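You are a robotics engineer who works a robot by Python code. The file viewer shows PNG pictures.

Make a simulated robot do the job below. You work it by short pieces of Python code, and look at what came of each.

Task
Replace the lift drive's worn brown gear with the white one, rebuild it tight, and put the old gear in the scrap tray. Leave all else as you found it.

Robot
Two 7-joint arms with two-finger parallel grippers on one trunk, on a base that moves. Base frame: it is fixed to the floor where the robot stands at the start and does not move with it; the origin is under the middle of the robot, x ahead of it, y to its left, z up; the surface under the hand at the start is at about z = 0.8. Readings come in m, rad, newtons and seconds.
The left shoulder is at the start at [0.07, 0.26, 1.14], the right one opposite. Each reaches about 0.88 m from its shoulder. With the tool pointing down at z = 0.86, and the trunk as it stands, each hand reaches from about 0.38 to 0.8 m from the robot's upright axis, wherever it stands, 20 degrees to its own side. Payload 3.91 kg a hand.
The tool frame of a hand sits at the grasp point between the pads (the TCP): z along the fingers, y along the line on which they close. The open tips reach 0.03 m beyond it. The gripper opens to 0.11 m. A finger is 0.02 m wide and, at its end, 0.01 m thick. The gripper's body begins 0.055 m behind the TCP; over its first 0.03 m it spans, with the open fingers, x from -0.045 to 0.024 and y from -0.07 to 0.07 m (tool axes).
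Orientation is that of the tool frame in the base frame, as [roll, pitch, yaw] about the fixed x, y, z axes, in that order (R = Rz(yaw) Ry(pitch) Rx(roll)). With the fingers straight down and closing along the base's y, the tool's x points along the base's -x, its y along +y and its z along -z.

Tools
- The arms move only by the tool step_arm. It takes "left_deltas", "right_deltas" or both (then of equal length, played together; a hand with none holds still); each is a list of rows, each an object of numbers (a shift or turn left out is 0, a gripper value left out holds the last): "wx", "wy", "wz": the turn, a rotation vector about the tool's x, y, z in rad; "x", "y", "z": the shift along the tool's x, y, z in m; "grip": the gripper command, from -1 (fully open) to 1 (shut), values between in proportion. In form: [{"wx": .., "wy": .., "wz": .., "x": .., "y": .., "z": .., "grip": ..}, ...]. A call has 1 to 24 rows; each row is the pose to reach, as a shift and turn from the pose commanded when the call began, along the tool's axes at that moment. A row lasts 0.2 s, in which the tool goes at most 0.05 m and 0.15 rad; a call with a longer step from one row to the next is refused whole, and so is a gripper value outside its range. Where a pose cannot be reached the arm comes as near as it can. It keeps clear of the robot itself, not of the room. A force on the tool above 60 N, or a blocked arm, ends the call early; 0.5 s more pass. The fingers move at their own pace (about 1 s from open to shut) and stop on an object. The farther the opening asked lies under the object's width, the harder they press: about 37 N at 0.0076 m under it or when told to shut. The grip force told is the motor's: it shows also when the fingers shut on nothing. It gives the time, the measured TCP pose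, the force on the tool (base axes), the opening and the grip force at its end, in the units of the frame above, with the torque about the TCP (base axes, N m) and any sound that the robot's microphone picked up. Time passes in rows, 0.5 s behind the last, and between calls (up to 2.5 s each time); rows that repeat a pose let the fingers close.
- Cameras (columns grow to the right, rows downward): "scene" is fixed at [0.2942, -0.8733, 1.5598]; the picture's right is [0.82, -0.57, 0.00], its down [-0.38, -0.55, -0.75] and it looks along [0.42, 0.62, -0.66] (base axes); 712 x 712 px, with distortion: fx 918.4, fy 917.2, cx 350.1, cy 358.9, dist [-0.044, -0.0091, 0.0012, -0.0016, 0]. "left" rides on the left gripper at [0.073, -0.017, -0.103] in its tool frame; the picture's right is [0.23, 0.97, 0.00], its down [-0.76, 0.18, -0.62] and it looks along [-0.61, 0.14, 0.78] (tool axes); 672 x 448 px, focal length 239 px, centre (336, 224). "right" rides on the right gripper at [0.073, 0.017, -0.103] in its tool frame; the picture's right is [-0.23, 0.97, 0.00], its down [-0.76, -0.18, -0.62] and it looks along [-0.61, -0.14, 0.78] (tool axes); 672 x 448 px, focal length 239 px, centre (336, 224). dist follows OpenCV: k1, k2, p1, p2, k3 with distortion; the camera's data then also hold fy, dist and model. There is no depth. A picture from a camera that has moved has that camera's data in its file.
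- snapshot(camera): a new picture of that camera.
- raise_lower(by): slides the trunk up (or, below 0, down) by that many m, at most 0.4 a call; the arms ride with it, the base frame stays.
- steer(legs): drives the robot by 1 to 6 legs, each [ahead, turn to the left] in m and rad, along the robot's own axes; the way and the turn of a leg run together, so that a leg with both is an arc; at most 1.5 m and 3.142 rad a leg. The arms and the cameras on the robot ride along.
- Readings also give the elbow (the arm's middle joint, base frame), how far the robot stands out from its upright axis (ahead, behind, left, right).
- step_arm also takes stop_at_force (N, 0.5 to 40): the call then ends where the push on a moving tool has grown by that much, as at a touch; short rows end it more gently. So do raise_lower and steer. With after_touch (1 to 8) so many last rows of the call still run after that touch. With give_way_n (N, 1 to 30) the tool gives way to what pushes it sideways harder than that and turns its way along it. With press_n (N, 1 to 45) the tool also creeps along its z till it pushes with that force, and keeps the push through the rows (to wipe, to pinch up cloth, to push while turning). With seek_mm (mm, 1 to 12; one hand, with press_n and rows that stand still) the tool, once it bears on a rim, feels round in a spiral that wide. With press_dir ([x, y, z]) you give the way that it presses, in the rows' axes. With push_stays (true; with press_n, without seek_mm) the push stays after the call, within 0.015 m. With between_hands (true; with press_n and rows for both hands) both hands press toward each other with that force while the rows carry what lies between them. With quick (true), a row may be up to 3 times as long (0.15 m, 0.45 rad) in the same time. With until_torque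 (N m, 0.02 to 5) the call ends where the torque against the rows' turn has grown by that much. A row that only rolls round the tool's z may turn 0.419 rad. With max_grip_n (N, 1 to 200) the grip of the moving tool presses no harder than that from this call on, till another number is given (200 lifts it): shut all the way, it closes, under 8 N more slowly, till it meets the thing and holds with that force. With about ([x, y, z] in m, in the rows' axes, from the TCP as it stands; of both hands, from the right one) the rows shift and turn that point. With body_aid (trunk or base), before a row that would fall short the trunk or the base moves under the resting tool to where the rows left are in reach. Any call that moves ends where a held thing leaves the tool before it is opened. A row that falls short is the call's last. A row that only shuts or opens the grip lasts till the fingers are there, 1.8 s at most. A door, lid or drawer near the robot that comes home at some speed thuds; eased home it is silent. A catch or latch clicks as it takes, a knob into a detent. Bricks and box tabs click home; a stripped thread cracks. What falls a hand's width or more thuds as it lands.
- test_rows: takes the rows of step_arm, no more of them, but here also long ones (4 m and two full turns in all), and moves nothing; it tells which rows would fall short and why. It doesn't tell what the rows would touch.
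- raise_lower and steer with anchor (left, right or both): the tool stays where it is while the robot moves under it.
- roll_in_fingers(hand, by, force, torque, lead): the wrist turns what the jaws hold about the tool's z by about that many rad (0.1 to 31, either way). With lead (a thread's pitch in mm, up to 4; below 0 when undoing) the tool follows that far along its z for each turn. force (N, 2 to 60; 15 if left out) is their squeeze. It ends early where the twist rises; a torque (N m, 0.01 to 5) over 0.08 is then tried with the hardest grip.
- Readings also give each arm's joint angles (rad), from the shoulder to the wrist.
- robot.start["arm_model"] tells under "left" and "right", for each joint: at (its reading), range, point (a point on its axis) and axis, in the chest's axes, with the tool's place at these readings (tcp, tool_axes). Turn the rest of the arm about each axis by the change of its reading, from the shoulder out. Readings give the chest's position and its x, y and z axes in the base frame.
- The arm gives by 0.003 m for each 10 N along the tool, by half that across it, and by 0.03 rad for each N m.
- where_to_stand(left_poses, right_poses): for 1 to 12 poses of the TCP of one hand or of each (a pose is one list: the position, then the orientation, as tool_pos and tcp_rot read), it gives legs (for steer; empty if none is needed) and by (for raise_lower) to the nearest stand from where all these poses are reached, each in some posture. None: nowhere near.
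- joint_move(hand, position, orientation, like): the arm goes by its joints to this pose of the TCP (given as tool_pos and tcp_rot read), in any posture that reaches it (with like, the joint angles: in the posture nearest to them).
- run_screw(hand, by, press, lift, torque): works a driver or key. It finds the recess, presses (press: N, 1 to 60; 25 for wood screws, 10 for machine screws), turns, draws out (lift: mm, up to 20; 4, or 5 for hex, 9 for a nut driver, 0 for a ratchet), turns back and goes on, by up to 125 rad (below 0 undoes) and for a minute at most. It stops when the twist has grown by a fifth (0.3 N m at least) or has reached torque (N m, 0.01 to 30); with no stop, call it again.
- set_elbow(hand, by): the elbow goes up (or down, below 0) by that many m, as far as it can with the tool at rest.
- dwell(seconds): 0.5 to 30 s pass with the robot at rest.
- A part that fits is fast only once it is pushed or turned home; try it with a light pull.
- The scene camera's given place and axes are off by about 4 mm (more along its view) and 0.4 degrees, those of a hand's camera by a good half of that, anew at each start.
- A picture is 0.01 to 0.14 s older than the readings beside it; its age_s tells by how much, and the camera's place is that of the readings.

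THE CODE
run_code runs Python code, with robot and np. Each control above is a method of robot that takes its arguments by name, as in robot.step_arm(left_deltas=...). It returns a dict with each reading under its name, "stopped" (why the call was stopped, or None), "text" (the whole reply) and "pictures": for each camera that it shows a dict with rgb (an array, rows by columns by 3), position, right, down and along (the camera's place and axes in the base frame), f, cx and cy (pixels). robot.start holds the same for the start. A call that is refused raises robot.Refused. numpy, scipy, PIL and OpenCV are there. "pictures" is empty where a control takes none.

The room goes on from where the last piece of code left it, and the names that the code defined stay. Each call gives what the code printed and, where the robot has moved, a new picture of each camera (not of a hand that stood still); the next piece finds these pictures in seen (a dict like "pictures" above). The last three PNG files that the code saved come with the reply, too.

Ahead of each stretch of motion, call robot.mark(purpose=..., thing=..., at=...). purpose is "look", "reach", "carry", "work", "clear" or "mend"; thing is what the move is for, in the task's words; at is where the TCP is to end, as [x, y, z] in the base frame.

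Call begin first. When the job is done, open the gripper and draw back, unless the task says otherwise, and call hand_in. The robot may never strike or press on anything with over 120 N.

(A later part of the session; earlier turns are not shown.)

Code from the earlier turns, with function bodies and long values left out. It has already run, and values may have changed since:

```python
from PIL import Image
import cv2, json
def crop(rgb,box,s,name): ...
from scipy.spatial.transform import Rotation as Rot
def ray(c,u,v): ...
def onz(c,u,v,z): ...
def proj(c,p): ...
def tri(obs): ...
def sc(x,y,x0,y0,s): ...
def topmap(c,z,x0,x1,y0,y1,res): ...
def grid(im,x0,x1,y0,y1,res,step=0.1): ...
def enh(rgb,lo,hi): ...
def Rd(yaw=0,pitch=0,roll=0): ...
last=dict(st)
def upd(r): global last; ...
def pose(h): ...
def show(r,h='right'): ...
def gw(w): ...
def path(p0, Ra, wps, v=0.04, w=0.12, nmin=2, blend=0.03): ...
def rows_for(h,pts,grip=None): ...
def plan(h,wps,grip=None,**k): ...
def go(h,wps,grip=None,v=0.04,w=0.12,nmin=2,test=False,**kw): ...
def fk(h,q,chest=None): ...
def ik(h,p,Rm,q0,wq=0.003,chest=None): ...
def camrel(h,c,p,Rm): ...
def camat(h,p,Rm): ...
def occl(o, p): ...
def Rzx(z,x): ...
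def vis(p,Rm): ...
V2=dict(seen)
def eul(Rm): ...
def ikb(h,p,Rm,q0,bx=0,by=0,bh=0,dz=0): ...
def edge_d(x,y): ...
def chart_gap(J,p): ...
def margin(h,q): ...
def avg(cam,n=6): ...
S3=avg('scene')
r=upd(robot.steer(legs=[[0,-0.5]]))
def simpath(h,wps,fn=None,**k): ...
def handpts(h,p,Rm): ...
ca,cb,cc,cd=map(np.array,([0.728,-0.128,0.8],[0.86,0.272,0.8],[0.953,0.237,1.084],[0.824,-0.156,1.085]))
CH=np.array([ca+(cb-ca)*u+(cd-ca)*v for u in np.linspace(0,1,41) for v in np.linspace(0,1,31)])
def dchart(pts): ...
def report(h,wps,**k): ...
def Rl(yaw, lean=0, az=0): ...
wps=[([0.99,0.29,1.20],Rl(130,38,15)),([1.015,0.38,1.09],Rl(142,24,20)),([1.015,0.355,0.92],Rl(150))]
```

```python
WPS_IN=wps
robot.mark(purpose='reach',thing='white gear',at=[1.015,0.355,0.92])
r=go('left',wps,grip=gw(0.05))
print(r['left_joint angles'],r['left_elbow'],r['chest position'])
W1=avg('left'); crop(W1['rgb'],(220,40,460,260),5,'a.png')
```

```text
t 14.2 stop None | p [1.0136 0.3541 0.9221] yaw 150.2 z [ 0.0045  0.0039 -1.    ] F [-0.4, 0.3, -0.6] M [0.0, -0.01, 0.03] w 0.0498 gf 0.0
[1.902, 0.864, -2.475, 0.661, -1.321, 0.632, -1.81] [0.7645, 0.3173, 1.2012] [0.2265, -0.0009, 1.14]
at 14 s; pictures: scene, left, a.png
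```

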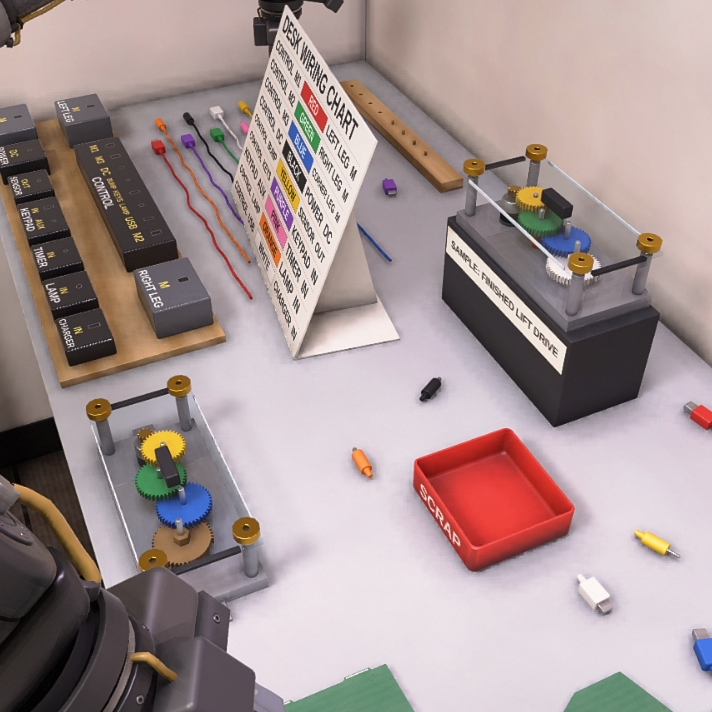

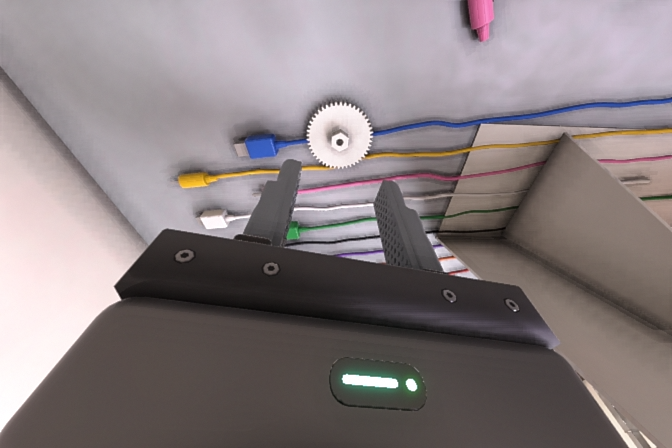

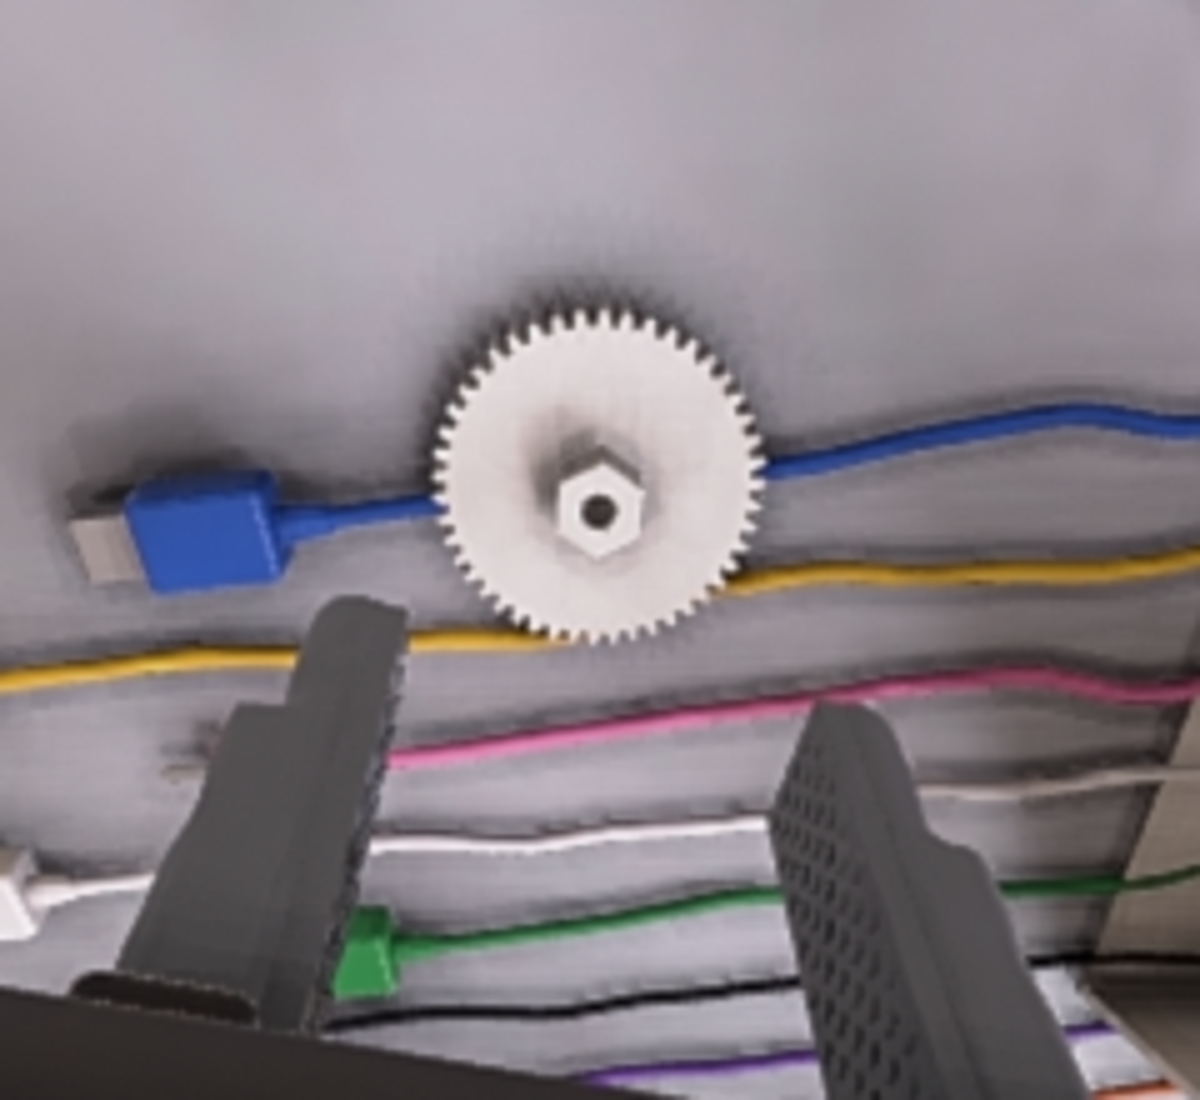

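```python
def W(x,y): return sc(x,y,220,40,5)
print('bore tri',tri([(W1,*W(599,511)),(V2['left'],*sc(507,579,270,50,7))]))
for z in (0.812,0.816,0.82): print('bore',z,onz(W1,*W(599,511),z))
def fitc(pts):
    pts=np.array(pts)[:,:2];A=np.c_[2*pts,np.ones(len(pts))];s=np.linalg.lstsq(A,(pts**2).sum(1),rcond=None)[0]
    r=np.sqrt(s[2]+s[0]**2+s[1]**2);return s[:2],r,np.linalg.norm(pts-s[:2],axis=1)-r
rim=[(433,478),(766,470),(605,309),(605,643),(478,365),(722,362),(718,594),(485,600)]
for z in (0.804,0.808,0.812): print(z,fitc([onz(W1,*W(*p),z) for p in rim]))
hexp=[(602,461),(646,489),(641,536),(597,560),(557,535),(558,485)]
hp=np.array([onz(W1,*W(*p),0.816) for p in hexp]);hc=hp.mean(0);print(hc,np.linalg.norm(hp-hc,axis=1),np.degrees(np.arctan2(hp[:,1]-hc[1],hp[:,0]-hc[0]))%60)
print('hub foot',onz(W1,*W(600,432),0.808),onz(W1,*W(602,461),0.816))
def overlay(c,pts,box,s,name,col=(255,0,0)):
    im=np.array(Image.fromarray(c['rgb']).crop(box).resize(((box[2]-box[0])*s,(box[3]-box[1])*s),Image.BICUBIC))
    for u,v in np.atleast_2d(proj(c,pts)):
        cv2.circle(im,(int(round(((u-box[0]+.5)*s-.5))),int(round((v-box[1]+.5)*s-.5))),2,col,-1)
    Image.fromarray(im).save(name)
p,Rm=pose('left')
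fp=[p+Rm@np.array([x,y,z]) for y in(-0.025,0.025) for x in(-0.01,0.01) for z in (0.03,0.02,0.01,0,-0.01,-0.02)]+[p,p+Rm[:,2]*0.03]
overlay(W1,fp,(240,130,440,270),6,'a.png')
Image.fromarray(cv2.resize(topmap(W1,0.808,0.97,1.07,0.30,0.40,0.000125),None,fx=1,fy=1)).save('b.png')
```

```text
bore tri (array([1.0158, 0.351 , 0.8193]), array([0., 0.]))
bore 0.812 [1.0133 0.3517 0.812 ]
bore 0.816 [1.0147 0.3513 0.816 ]
bore 0.82 [1.016  0.3509 0.82  ]
0.804 (array([1.0141, 0.3513]), np.float64(0.030262333108349495), array([ 0.0001,  0.0001, -0.    , -0.0003, -0.0002,  0.    ,  0.0001,  0.0002]))
0.808 (array([1.0154, 0.351 ]), np.float64(0.029714102436104), array([ 0.0001,  0.0001, -0.    , -0.0003, -0.0002,  0.    ,  0.0001,  0.0002]))
0.812 (array([1.0167, 0.3506]), np.float64(0.02916587176385512), array([ 0.0001,  0.0001, -0.    , -0.0003, -0.0002,  0.    ,  0.0001,  0.0002]))
[1.0145 0.3512 0.816 ] [0.0087 0.0088 0.0085 0.0087 0.0087 0.0086] [41.6987 39.7918 42.5874 40.0807 41.9871 41.1263]
hub foot [1.0252 0.348  0.808 ] [1.0227 0.3484 0.816 ]
at 14 s; pictures: a.png, b.png
```

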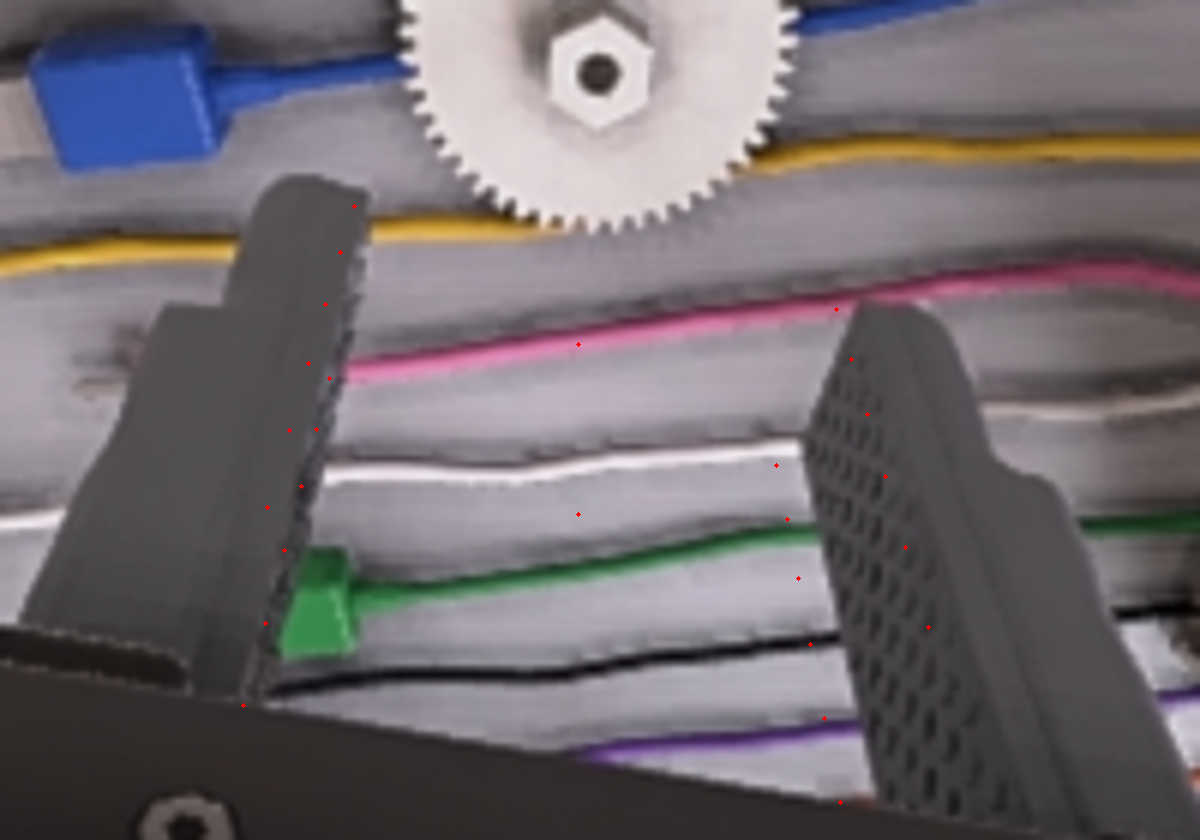

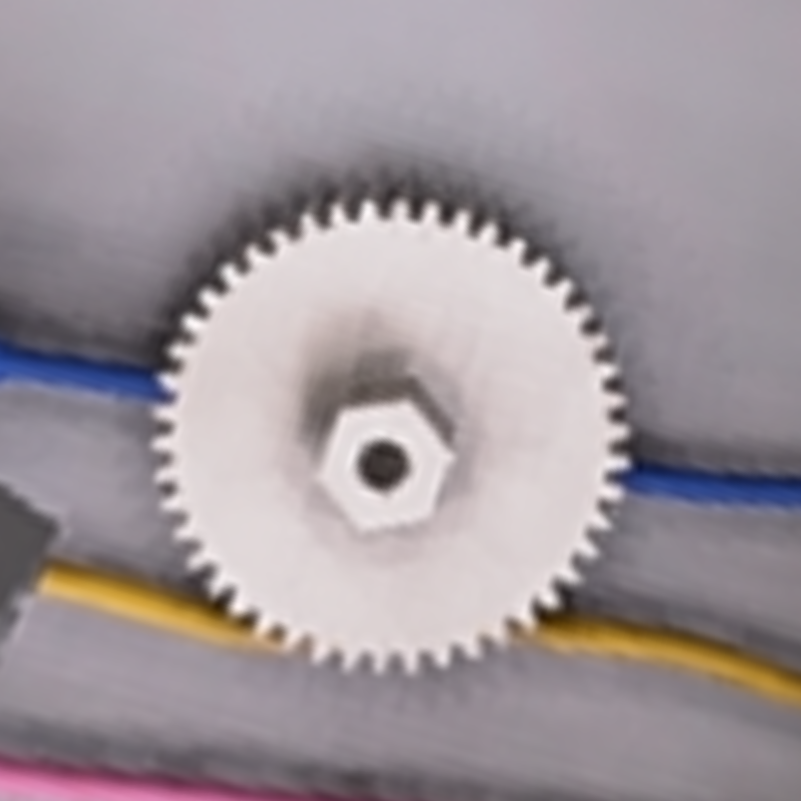

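```python
p,Rm=pose('left')
gxy=np.array([1.0158,0.351,0])-Rm@np.array([0.0026,0.0016,0])
print(gxy)
robot.mark(purpose='reach',thing='white gear',at=[gxy[0],gxy[1],0.84])
r=go('left',[([gxy[0],gxy[1],0.853],Rd(161))],grip=gw(0.032),v=0.025)
W2=avg('left',4); crop(W2['rgb'],(220,80,460,280),5,'a.png')
```

```text
[1.0143 0.3537 0.    ]
t 15.5 stop None | p [1.0134 0.3548 0.8523] yaw 160.7 z [-0.0062  0.0005 -1.    ] F [0.5, -0.3, -0.3] M [0.0, -0.03, 0.03] w 0.0316 gf 0.1
at 16 s; pictures: scene, left, a.png
```

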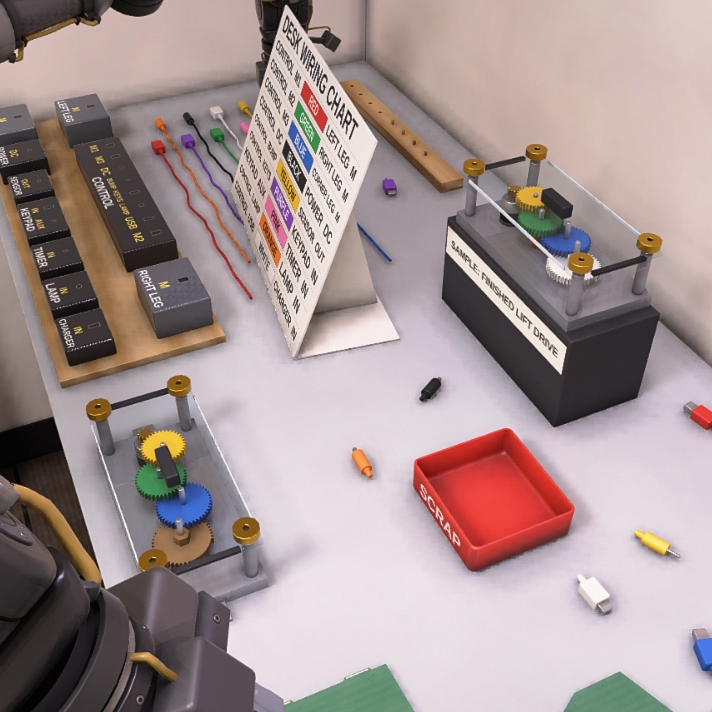

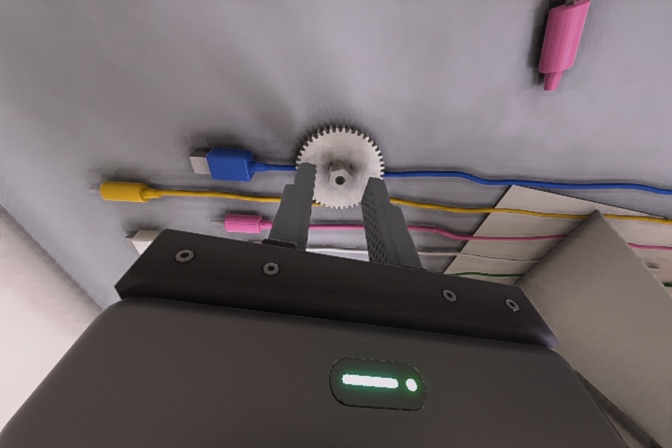

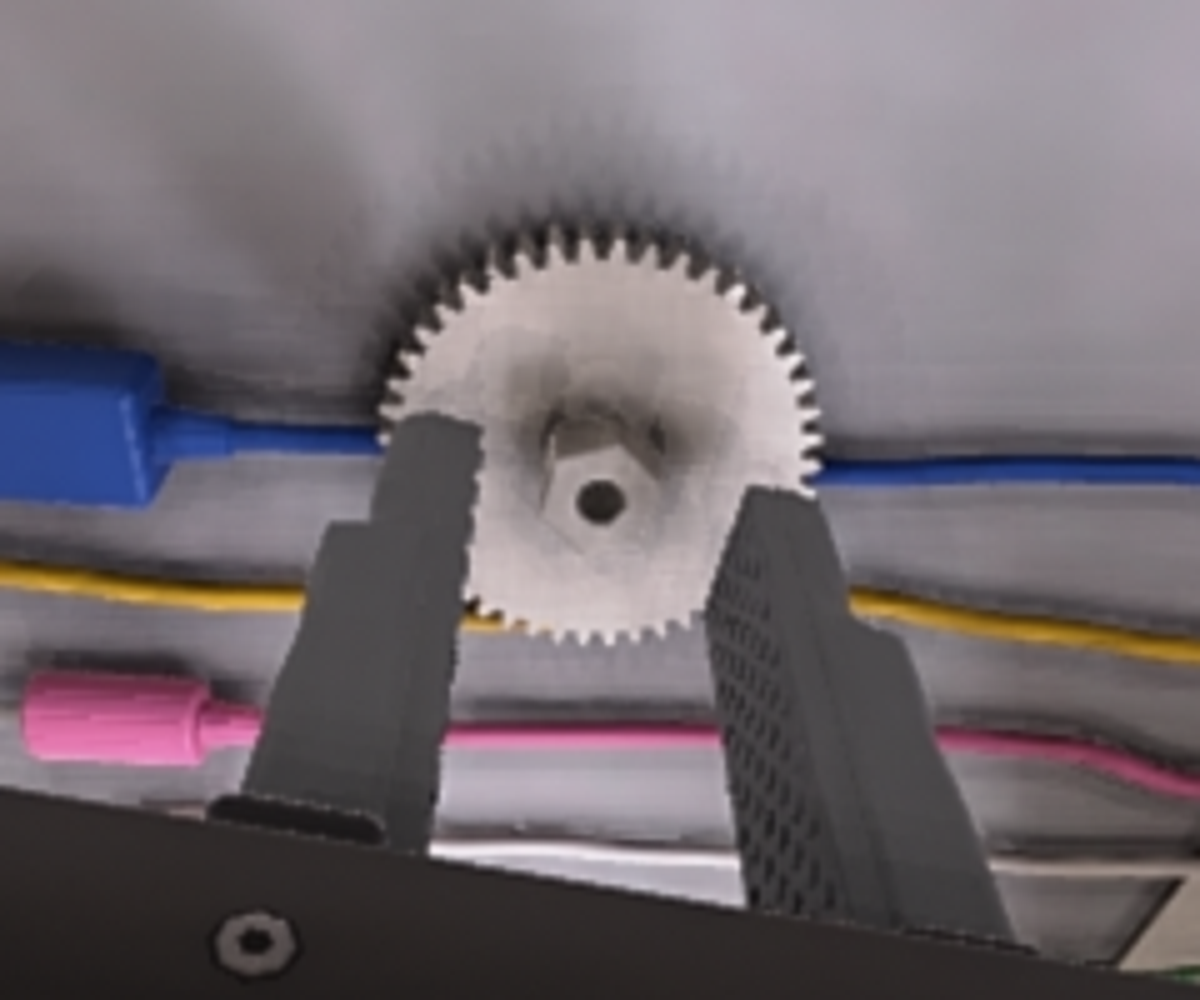

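```python
print(tri([(W1,*W(599,511)),(W2,*sc(601,502,220,80,5))]), tri([(W1,*W(599,511)),(W2,*sc(601,502,220,80,5)),(V2['left'],*sc(507,579,270,50,7))]))
p,Rm=pose('left')
rows=rows_for('left',[(np.array([1.0143,0.3545,z]),Rd(161),0) for z in (0.847,0.843,0.840,0.837,0.835)])
r=upd(robot.step_arm(left_deltas=rows,stop_at_force=3));show(r,'left');print(r['text'][:300])
```

```text
(array([1.0132, 0.3521, 0.812 ]), array([0.0004, 0.0004])) (array([1.0161, 0.3515, 0.8186]), array([0.0007, 0.0009, 0.0004]))
t 17.1 stop stopped in row 5 (left hand): the force on the tool changed by as much as was asked; the commanded pose now lies on the row's line, as far along as the tool got | p [1.0149 0.3554 0.8388] yaw 161.2 z [ 0.0039 -0.0041 -1.    ] F [0.5, 0.4, 0.2] M [-0.02, -0.02, -0.01] w 0.0316 gf 0.2
time_s: 17.1
left_tool_pos: [1.0149, 0.3554, 0.8388]
left_tcp_rot: [3.139, -0.005, -0.328]
left_contact_force: [0.5, 0.4, 0.2]
left_moment: [-0.02, -0.02, -0.01]
left_grip_width: 0.0316
left_finger_force: 0.2
left_joint angles: [1.679, 0.881, -2.335, 0.614, -1.189, 0.59, -1.574]
left_elbow: [0.7727,
at 17 s; pictures: scene, left
```

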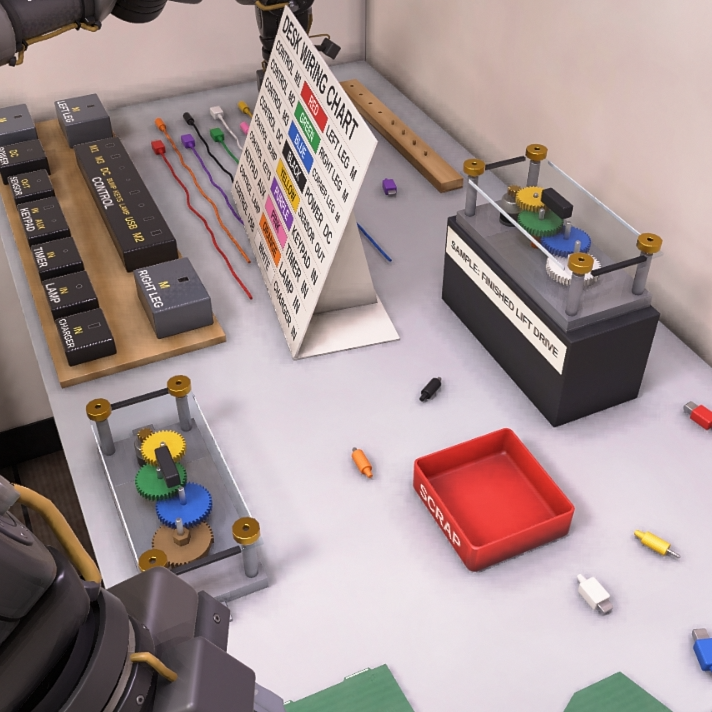

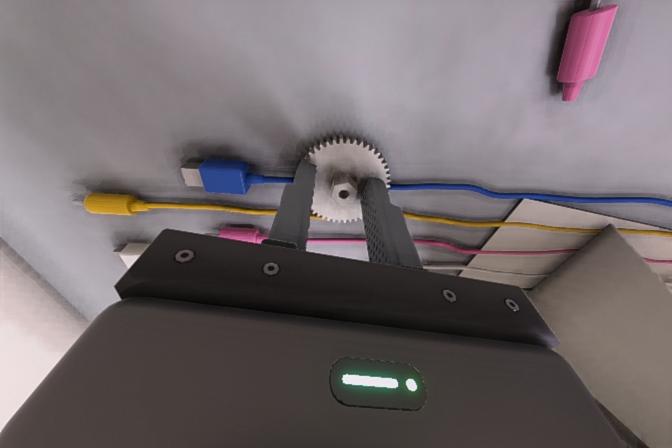

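```python
p,Rm=pose('left')
r=upd(robot.step_arm(left_deltas=[dict(y=0.001,z=-0.0005,grip=1)]*6,max_grip_n=25));show(r,'left')
robot.mark(purpose='carry',thing='white gear',at=[1.015,0.355,0.92])
if 0.010<r['left_grip_width']<0.019:
    r=go('left',[([1.015,0.355,0.90],Rd(158))],v=0.025)
W3=avg('left',4); crop(W3['rgb'],(220,80,460,280),5,'a.png')
```

```text
t 18.4 stop None | p [1.0155 0.3535 0.8383] yaw 160.9 z [ 0.0032 -0.006  -1.    ] F [-0.4, 1.2, -0.9] M [-0.01, -0.01, -0.01] w 0.016 gf 21.7
t 19.7 stop None | p [1.0156 0.3553 0.9005] yaw 158.5 z [-0.0017  0.0011 -1.    ] F [0.0, 0.3, -0.1] M [0.03, 0.02, 0.02] w 0.016 gf 21.0
at 20 s; pictures: scene, left, a.png
```

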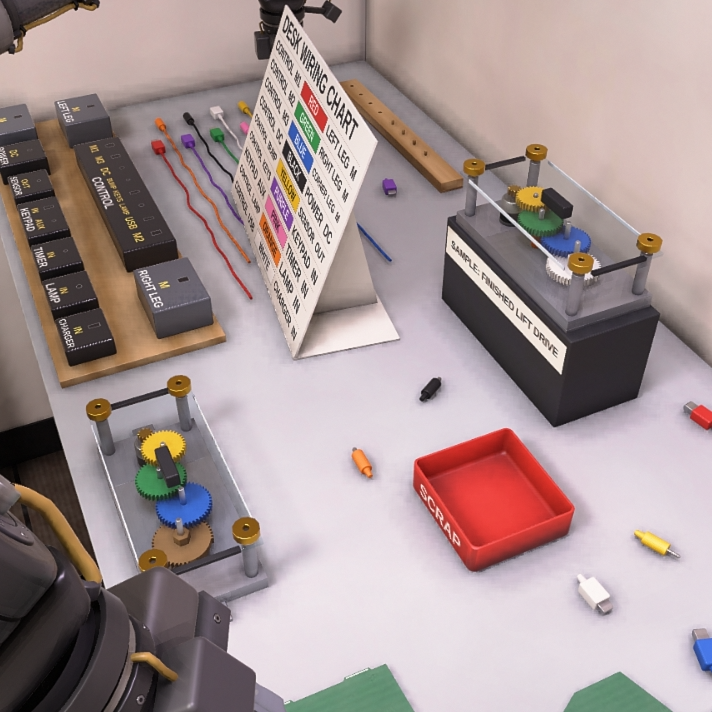

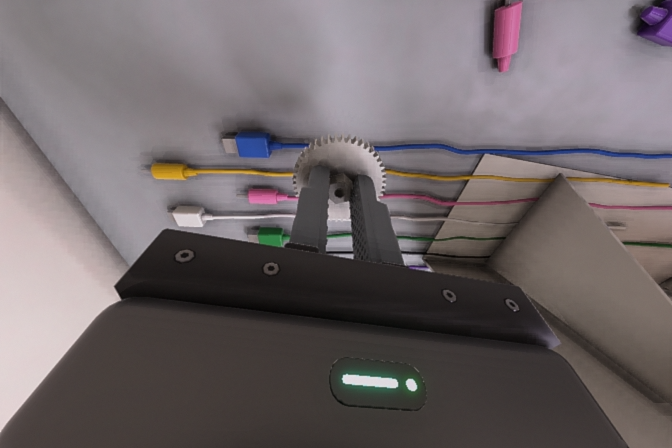

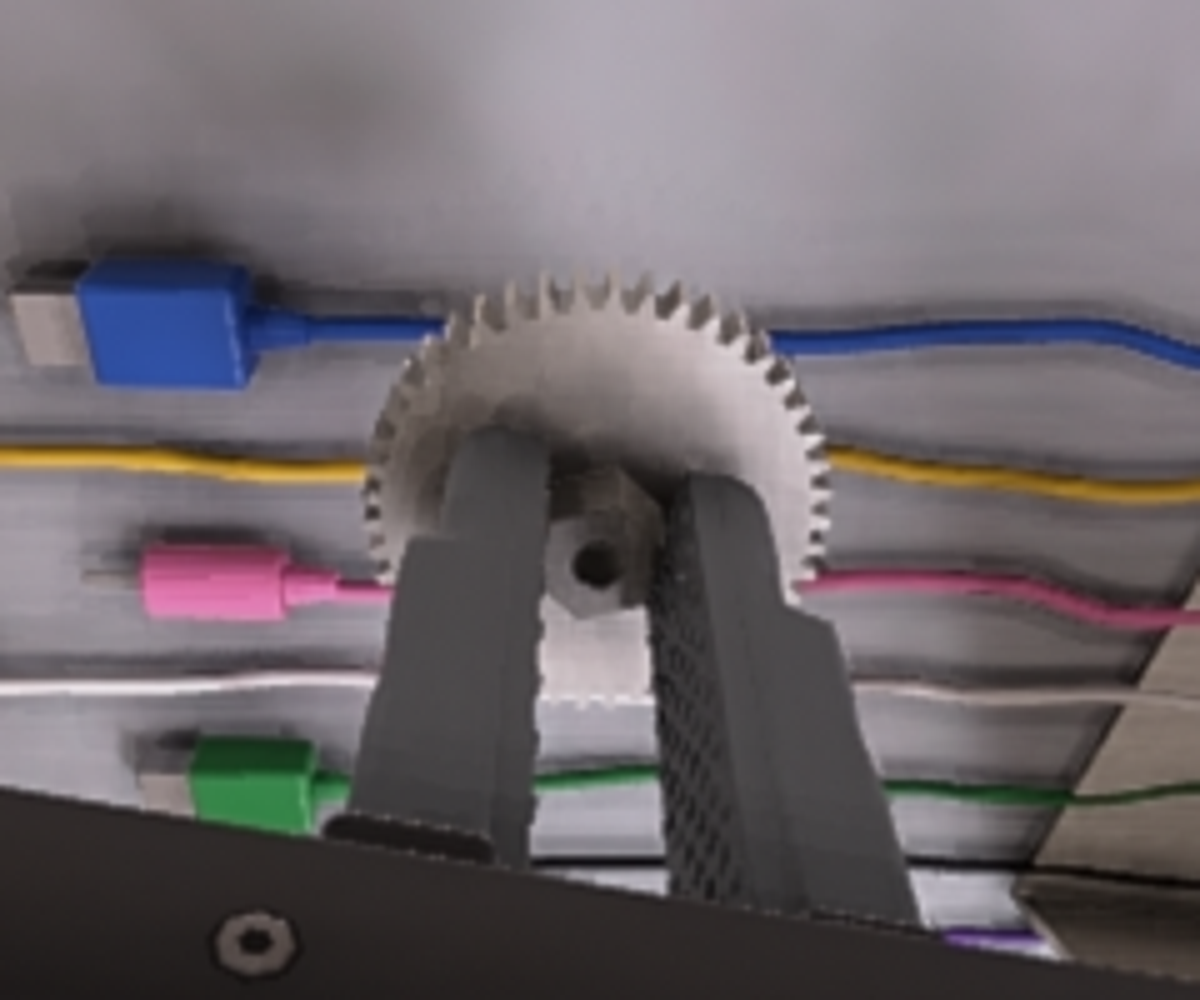

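```python
bx3=(0.35,0.9,-0.68,0.02,0.0006)
Image.fromarray(grid(topmap(S3,0.8,*bx3),*bx3,step=0.05)).save('a.png')
def Q(x,y): return sc(x,y,70,360,5)
NUT={k:onz(S3,*Q(*p),0.882) for k,p in dict(NL=(141,233),FL=(543,113),NR=(412,1002),FR=(878,838)).items()}
print(NUT)
for a,b in(('NL','FL'),('NR','FR'),('NL','NR'),('FL','FR')):
    d=NUT[b]-NUT[a];print(a,b,np.linalg.norm(d),np.degrees(np.arctan2(d[1],d[0])))
```

```text
{'NL': array([ 0.4666, -0.1556,  0.882 ]), 'FL': array([ 0.5533, -0.1704,  0.882 ]), 'NR': array([ 0.4283, -0.3673,  0.882 ]), 'FR': array([ 0.5153, -0.3825,  0.882 ])}
NL FL 0.0879113625355136 -9.671832799185433
NR FR 0.08833682976426398 -9.901442908699435
NL NR 0.21512313931966673 -100.25340619897639
FL FR 0.2154732401290053 -100.13951050793665
at 20 s; pictures: a.png
```

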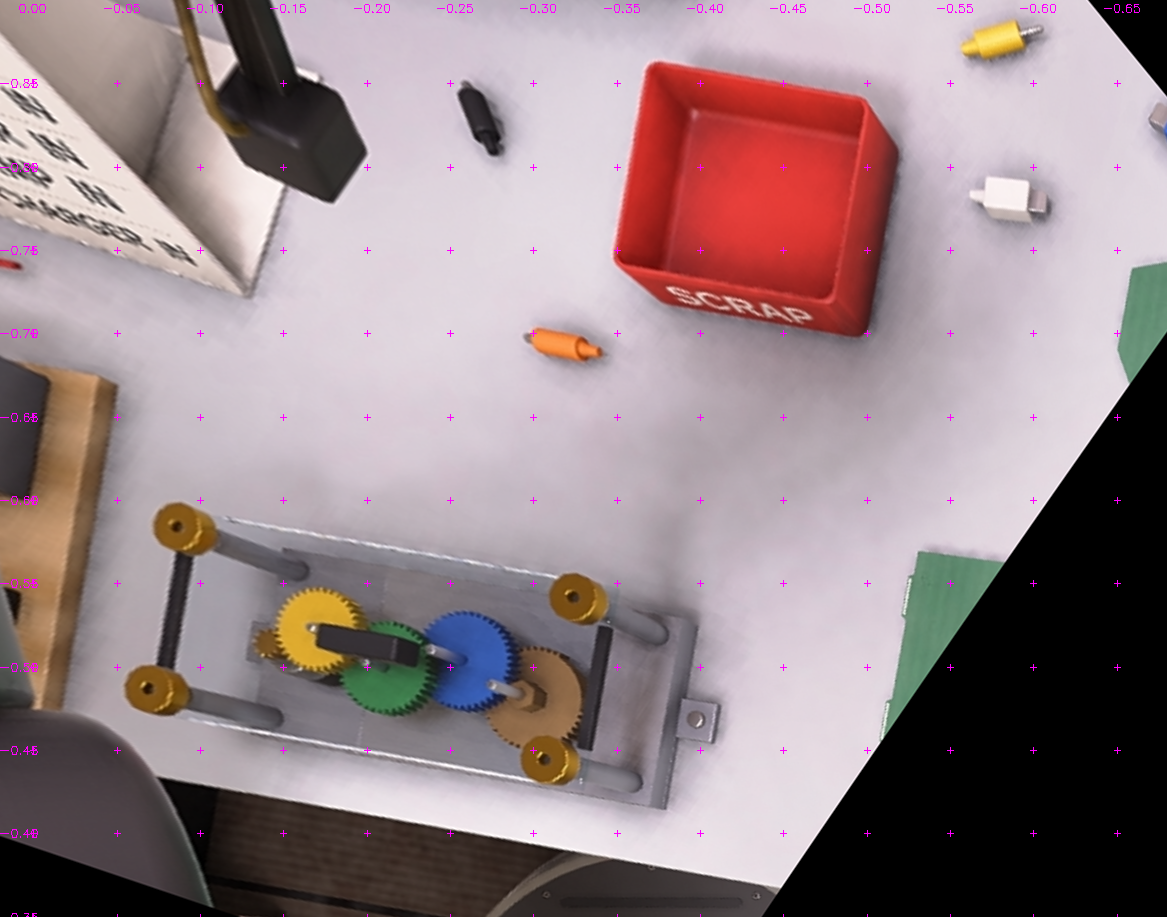

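```python
DC=np.array([0.491,-0.269]);DU=np.array([np.cos(np.radians(-10)),np.sin(np.radians(-10))]);DW=np.array([-DU[1],DU[0]])
def D(u,w,z): return np.r_[DC+u*DU+w*DW,z]
def toD(p): d=np.array(p)[:2]-DC; return np.array([d@DU,d@DW,p[2]])
spots=dict(NR=D(-.044,-.1075,.90),NL=D(-.044,.1075,.90),FL=D(.044,.1075,.90),pNL=D(-.045,.185,.83),pFL=D(.04,.185,.83),pNR=D(-.045,-.19,.83),white=D(.125,.175,.838),y=D(.22,.075,.84),cover=D(.135,-.11,.84),tray=[0.755,-0.435,0.85],hiNL=D(-.044,.1075,.97),hiNR=D(-.044,-.1075,.97))
def endstand(a,t,s=(0.2266,0,-0.499)):
    ch=a*np.sinc(t/2/np.pi); return (s[0]+ch*np.cos(s[2]+t/2),s[1]+ch*np.sin(s[2]+t/2),s[2]+t)
for leg in((-0.11,0.33),(-0.12,0.45)):
    sd=endstand(*leg);print(leg,sd)
    for k,p in spots.items():
        q,e,J=ikb('right',p,Rd(80),[1.5,0.6,-1.6,2.0,-1.3,0.2,1.2],*sd,0);print('  ',k,q,'e %.3f'%e,'elb',J[3])
```

```text
(-0.11, 0.33) (np.float64(0.12314965446578534), np.float64(0.03589730262675332), -0.16899999999999998)
   NR [ 1.7447  0.3306 -1.7406  1.8545 -1.4161  0.1261  1.0263] e 0.000 elb [ 0.244  -0.5101  1.1985]
   NL [ 1.7375 -0.1656 -1.664   1.7954 -1.4161  0.133   1.4702] e 0.000 elb [ 0.3599 -0.3638  1.1981]
   FL [ 1.7495 -0.2768 -1.7394  1.3374 -1.3978  0.2171  1.1252] e 0.000 elb [ 0.3748 -0.3245  1.198 ]
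   pNL [ 1.5583 -0.3514 -1.7177  1.6152 -1.4161 -0.0194  1.4725] e 0.019 elb [ 0.3861 -0.3001  1.131 ]
   pFL [ 1.5248 -0.3514 -1.6749  1.298  -1.4161 -0.0227  1.1562] e 0.090 elb [ 0.3858 -0.2996  1.1208]
   pNR [ 1.6057  0.4669 -1.7927  1.696  -1.3619  0.0052  0.7328] e 0.000 elb [ 0.2042 -0.5417  1.1454]
   white [ 1.5214 -0.3514 -1.6332  1.0448 -1.3888 -0.0274  0.901 ] e 0.193 elb [ 0.3858 -0.2995  1.1209]
   y [ 1.6307 -0.3514 -1.9575  0.7614 -1.1642  0.304   0.6996] e 0.249 elb [ 0.3856 -0.302   1.1489]
   cover [ 1.7159 -0.1966 -2.343   0.8134 -1.0239  0.6325  0.6415] e 0.000 elb [ 0.3637 -0.3631  1.1715]
   tray [ 1.6158 -0.3421 -2.5156  0.3886 -0.878   0.8072  0.6158] e 0.307 elb [ 0.3819 -0.3159  1.1306]
   hiNL [ 1.9014 -0.1482 -1.5984  1.8067 -1.4161  0.2989  1.4802] e 0.000 elb [ 0.3454 -0.3603  1.2591]
   hiNR [ 1.9161  0.3301 -1.7464  1.8659 -1.4161  0.2939  1.0364] e 0.000 elb [ 0.2322 -0.5006  1.2594]
(-0.12, 0.45) (np.float64(0.11204871405635522), np.float64(0.032196851099464054), -0.04899999999999999)
   NR [ 1.7548  0.4616 -1.7526  1.9617 -1.4161  0.1143  1.1205] e 0.000 elb [ 0.2593 -0.5276  1.199 ]
   NL [ 1.7357 -0.0619 -1.6706  1.8763 -1.4161  0.1236  1.5662] e 0.000 elb [ 0.3814 -0.3732  1.1986]
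   FL [ 1.7349 -0.1478 -1.7232  1.441  -1.4161  0.1835  1.2173] e 0.000 elb [ 0.3932 -0.3431  1.1957]
   pNL [ 1.5672 -0.2731 -1.7272  1.6648 -1.4161 -0.0183  1.5634] e 0.000 elb [ 0.4088 -0.2993  1.1338]
   pFL [ 1.5963 -0.3514 -1.789   1.2449 -1.3626  0.0945  1.2302] e 0.000 elb [ 0.4134 -0.2703  1.142 ]
   pNR [ 1.5897  0.6172 -1.7643  1.8061 -1.3891 -0.0275  0.8115] e 0.000 elb [ 0.2136 -0.5618  1.1402]
   white [ 1.5441 -0.3514 -1.6809  0.9176 -1.4131  0.0349  0.9013] e 0.100 elb [ 0.4132 -0.2697  1.1273]
   y [ 1.7076 -0.3514 -2.3204  0.7535 -0.9376  0.6217  0.9276] e 0.159 elb [ 0.4115 -0.2775  1.1664]
   cover [ 1.691   0.0131 -2.1184  0.9438 -1.1819  0.411   0.6056] e 0.000 elb [ 0.3701 -0.4046  1.1693]
   tray [ 1.6143 -0.2365 -2.5156  0.392  -0.9176  0.8155  0.6026] e 0.253 elb [ 0.4027 -0.3251  1.1306]
   hiNL [ 1.897  -0.0454 -1.6083  1.8877 -1.4161  0.2923  1.5763] e 0.000 elb [ 0.3662 -0.3711  1.2595]
   hiNR [ 1.9343  0.4599 -1.764   1.9732 -1.4161  0.2873  1.1307] e 0.000 elb [ 0.2462 -0.5189  1.2598]
at 20 s; pictures: none, as the robot has not moved
```

```python
def ikb(h,p,Rm,q0,bx=0,by=0,bh=0,dz=0):
    global last
    sv=last; Rb=Rot.from_euler('z',bh).as_matrix()
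    last={**last,'chest position':[bx,by,1.14+dz],'chest axes':Rb.T.tolist()}
    try:
        q,e=ik(h,np.array(p),Rm,q0); J=fk(h,q)[2]
    finally: last=sv
    return q,e,J
for leg in((-0.11,0.33),(-0.09,0.2),(0,0)):
    sd=endstand(*leg);print(leg,sd)
    for k,p in spots.items():
        q,e,J=ikb('right',p,Rd(80),[1.5,0.6,-1.6,2.0,-1.3,0.2,1.2],*sd,0);print('  ',k,q,'e %.3f'%e,'elb',J[3])
```

```text
(-0.11, 0.33) (np.float64(0.12314965446578534), np.float64(0.03589730262675332), -0.16899999999999998)
   NR [ 1.8825  1.0083 -1.8843  2.4154 -1.4161  0.074   1.3926] e 0.000 elb [ 0.3128 -0.5689  1.2007]
   NL [ 1.7451  0.3353 -1.683   2.3506 -1.4161  0.0789  2.0178] e 0.000 elb [ 0.4896 -0.3871  1.2005]
   FL [ 1.7462  0.3562 -1.7274  1.9979 -1.4161  0.1105  1.643 ] e 0.000 elb [ 0.4864 -0.3945  1.1991]
   pNL [ 1.5735  0.1057 -1.7505  2.1258 -1.4161 -0.0918  2.0184] e 0.000 elb [ 0.5209 -0.3054  1.1356]
   pFL [ 1.5686  0.1461 -1.7297  1.8084 -1.4161 -0.0393  1.6651] e 0.000 elb [ 0.5176 -0.3202  1.1344]
   pNR [ 1.5836  1.2359 -1.7722  2.2155 -1.4161 -0.1096  0.9763] e 0.000 elb [ 0.2409 -0.6003  1.136 ]
   white [ 1.5999  0.126  -1.7589  1.4529 -1.3906  0.0505  1.3344] e 0.000 elb [ 0.5193 -0.3129  1.1454]
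   y [ 1.6493  0.1875 -1.9317  1.0725 -1.2997  0.2317  0.9084] e 0.000 elb [ 0.5128 -0.3369  1.1588]
   cover [ 1.6225  0.7455 -1.79    1.5787 -1.3862  0.0369  0.8381] e 0.000 elb [ 0.4032 -0.5134  1.1489]
   tray [ 1.6341  0.1811 -2.5156  0.4633 -1.0983  0.8411  0.4709] e 0.001 elb [ 0.5109 -0.3449  1.1388]
   hiNL [ 1.9052  0.3607 -1.5852  2.3642 -1.4161  0.2923  2.0296] e 0.000 elb [ 0.4708 -0.3931  1.2595]
   hiNR [ 2.1608  0.9933 -1.9483  2.4296 -1.416   0.2993  1.4049] e 0.000 elb [ 0.2929 -0.5624  1.2591]
(-0.09, 0.2) (np.float64(0.1438076527429834), np.float64(0.034906492375641425), -0.299)
   NR [ 1.8231  0.8561 -1.816   2.3652 -1.4161  0.0777  1.3705] e 0.000 elb [ 0.308  -0.5661  1.2005]
   NL [ 1.7389  0.2045 -1.6662  2.2907 -1.4161  0.0837  1.9605] e 0.000 elb [ 0.4758 -0.3882  1.2003]
   FL [ 1.7388  0.2117 -1.7094  1.9325 -1.4161  0.1174  1.5941] e 0.000 elb [ 0.4748 -0.3909  1.1988]
   pNL [ 1.5726 -0.0233 -1.745   2.068  -1.4161 -0.0812  1.9605] e 0.000 elb [ 0.5065 -0.3077  1.1354]
   pFL [ 1.5678  0.003  -1.7279  1.741  -1.4161 -0.0294  1.6116] e 0.000 elb [ 0.5044 -0.3174  1.1341]
   pNR [ 1.578   1.0709 -1.7618  2.175  -1.416  -0.1014  0.9716] e 0.000 elb [ 0.2395 -0.5988  1.1358]
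   white [ 1.6077 -0.0325 -1.7754  1.3729 -1.3757  0.0766  1.2847] e 0.000 elb [ 0.5071 -0.3044  1.1477]
   y [ 1.6606  0.002  -1.995   0.9736 -1.2629  0.3098  0.8763] e 0.000 elb [ 0.5035 -0.3192  1.1613]
   cover [ 1.6309  0.5768 -1.8125  1.5152 -1.3647  0.0622  0.8144] e 0.000 elb [ 0.3994 -0.5054  1.1528]
   tray [ 1.6231  0.0339 -2.5156  0.4313 -1.0846  0.8502  0.4793] e 0.030 elb [ 0.4984 -0.3408  1.1348]
   hiNL [ 1.8945  0.2312 -1.5628  2.3037 -1.4161  0.2878  1.9719] e 0.000 elb [ 0.4575 -0.3929  1.2598]
   hiNR [ 2.0551  0.8529 -1.8349  2.3788 -1.4161  0.2937  1.3824] e 0.000 elb [ 0.2891 -0.5594  1.2594]
(0, 0) (np.float64(0.2266), np.float64(0.0), -0.499)
   NR [ 2.2484  0.3521 -2.5156  2.4633 -0.6825 -0.0144  1.4599] e 0.019 elb [ 0.3705 -0.5035  1.3472]
   NL [ 1.7361 -0.0874 -1.6076  2.3767 -1.4161  0.0769  2.1427] e 0.000 elb [ 0.5185 -0.3823  1.2005]
   FL [ 1.7354 -0.0369 -1.6544  2.0398 -1.4161  0.1063  1.7537] e 0.000 elb [ 0.512  -0.4005  1.1993]
   pNL [ 1.5738 -0.3158 -1.7492  2.1253 -1.4161 -0.0917  2.1094] e 0.000 elb [ 0.5413 -0.3006  1.1356]
   pFL [ 1.5689 -0.2552 -1.7312  1.8263 -1.4161 -0.042   1.754 ] e 0.000 elb [ 0.5382 -0.3233  1.1345]
   pNR [ 1.5814  0.8719 -1.785   2.3361 -1.4161 -0.1371  1.1285] e 0.000 elb [ 0.2685 -0.6265  1.1364]
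   white [ 1.596  -0.2536 -1.7385  1.4915 -1.3988  0.0381  1.422 ] e 0.000 elb [ 0.5381 -0.3239  1.1439]
   y [ 1.6434 -0.1498 -1.8636  1.1727 -1.3164  0.183   1.011 ] e 0.000 elb [ 0.5291 -0.3631  1.158 ]
   cover [ 1.6105  0.4062 -1.7626  1.7    -1.3912  0.0138  0.9672] e 0.000 elb [ 0.4212 -0.5405  1.1485]
   tray [ 1.7245 -0.0455 -2.3253  0.8197 -1.0669  0.6156  0.6431] e 0.000 elb [ 0.5126 -0.4065  1.1769]
   hiNL [ 1.9036 -0.0424 -1.4609  2.3897 -1.3845  0.2926  2.1537] e 0.000 elb [ 0.4977 -0.3904  1.2664]
   hiNR [ 2.4906  0.3658 -2.5156  2.4633 -0.6411  0.2289  1.4545] e 0.028 elb [ 0.316  -0.4795  1.4112]
at 20 s; pictures: none, as the robot has not moved
```

```python
PW=D(.125,.175,.838);print(PW)
wps=[([0.97,0.375,0.945],Rl(150,6,20)),([0.80,0.36,0.965],Rl(130,8,30)),([0.69,0.20,0.965],Rd(110)),([0.655,-0.05,0.93],Rd(88)),([PW[0],PW[1],0.885],Rd(80)),([PW[0],PW[1],0.85],Rd(80))]
report('left',wps,v=0.043)
go('left',wps,v=0.043,test=True)
```

```text
[ 0.6445 -0.1184  0.838 ]
[1.0011 0.3616 0.9146] e 0.000 [ 1.9584  0.9763 -2.379   0.8493 -1.3172  0.453  -1.6414] elb [0.7514 0.3529 1.2058] hand 0.061 arm 0.119
[0.9721 0.3741 0.9429] e 0.000 [ 2.1667  1.1351 -2.3624  1.1466 -1.3783  0.2449 -1.6343] elb [0.714  0.4101 1.2222] hand 0.051 arm 0.124
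[0.9312 0.3716 0.9496] e 0.000 [ 2.3721  1.2326 -2.4749  1.4126 -1.4161  0.1648 -1.5838] elb [0.6839 0.4456 1.226 ] hand 0.049 arm 0.118
[0.8893 0.3679 0.9545] e 0.076 [ 2.4462  1.289  -2.5156  1.5812 -1.4161  0.1082 -1.5576] elb [0.6704 0.4619 1.2179] hand 0.046 arm 0.118
[0.8473 0.3642 0.9594] e 0.166 [ 2.4593  1.324  -2.5156  1.728  -1.4161  0.0619 -1.5251] elb [0.6645 0.4697 1.2093] hand 0.052 arm 0.125
[0.8054 0.3605 0.9644] e 0.248 [ 2.4598  1.339  -2.5156  1.892  -1.4161  0.0253 -1.4601] elb [0.6622 0.4728 1.2052] hand 0.079 arm 0.138
[0.7791 0.3296 0.965 ] e 0.230 [ 2.4855  1.2897 -2.5156  2.0955 -1.4161  0.0675 -1.305 ] elb [0.6676 0.4635 1.2215] hand 0.083 arm 0.151
[0.7551 0.2947 0.965 ] e 0.167 [ 2.5472  1.235  -2.5156  2.2884 -1.4161  0.1382 -1.161 ] elb [0.6691 0.4545 1.2432] hand 0.094 arm 0.171
[0.7311 0.2598 0.965 ] e 0.080 [ 2.6224  1.2179 -2.5156  2.424  -1.4161  0.2107 -1.0998] elb [0.6634 0.4547 1.2556] hand 0.105 arm 0.190
[0.7071 0.2249 0.965 ] e 0.030 [ 2.6569  1.2052 -2.5156  2.4633 -1.3898  0.2799 -1.1268] elb [0.6608 0.454  1.2627] hand 0.117 arm 0.200
[0.6883 0.188  0.9633] e 0.068 [ 2.5757  1.0579 -2.5156  2.4633 -1.2234  0.2933 -1.0804] elb [0.68   0.4138 1.2964] hand 0.124 arm 0.199
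[0.6825 0.1465 0.9575] e 0.069 [ 2.4912  0.8787 -2.5156  2.4633 -1.0545  0.2515 -1.0017] elb [0.7002 0.356  1.3279] hand 0.119 arm 0.189
[0.6767 0.1049 0.9517] e 0.054 [ 2.4353  0.7027 -2.5156  2.4633 -0.91    0.2061 -0.9264] elb [0.7114 0.2941 1.3521] hand 0.114 arm 0.182
[0.6709 0.0633 0.9459] e 0.023 [ 2.4025  0.5359 -2.5156  2.4633 -0.7856  0.1574 -0.8596] elb [0.7122 0.2332 1.3702] hand 0.105 arm 0.178
[0.665  0.0218 0.94  ] e 0.000 [ 2.3476  0.4227 -2.4475  2.4356 -0.753   0.1378 -0.8158] elb [0.7145 0.1859 1.3704] hand 0.096 arm 0.172
[ 0.6592 -0.0198  0.9342] e 0.000 [ 2.2985  0.3165 -2.3918  2.3603 -0.7326  0.1577 -0.814 ] elb [0.7131 0.1417 1.3664] hand 0.087 arm 0.163
[ 0.6535 -0.0596  0.9237] e 0.000 [ 2.2463  0.2176 -2.3524  2.2737 -0.7196  0.173  -0.8344] elb [0.7103 0.1006 1.3567] hand 0.076 arm 0.153
[ 0.6481 -0.0947  0.9006] e 0.000 [ 2.1725  0.1242 -2.3383  2.1819 -0.7084  0.1611 -0.8802] elb [0.7094 0.0607 1.3362] hand 0.064 arm 0.140
[ 0.6445 -0.1184  0.8712] e 0.000 [ 2.0937  0.0542 -2.347   2.1031 -0.6983  0.1316 -0.9228] elb [0.7101 0.0303 1.3103] hand 0.055 arm 0.128
[ 0.6445 -0.1184  0.85  ] e 0.000 [ 2.0434  0.0411 -2.3684  2.0854 -0.6918  0.0887 -0.9321] elb [0.7152 0.0224 1.2926] hand 0.049 arm 0.121
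left hand would fall short: row 4, 5, 6, 7, 8, 9, 10, 11, 12, 13 (row 4: joint 3, 5 at its end (1 is at the shoulder); short by 0.011 m and 0.017 rad; another posture of the arm reaches the last pose; with body_aid the robot looks for a place from which the rows are in reach)
at 20 s; pictures: scene
```

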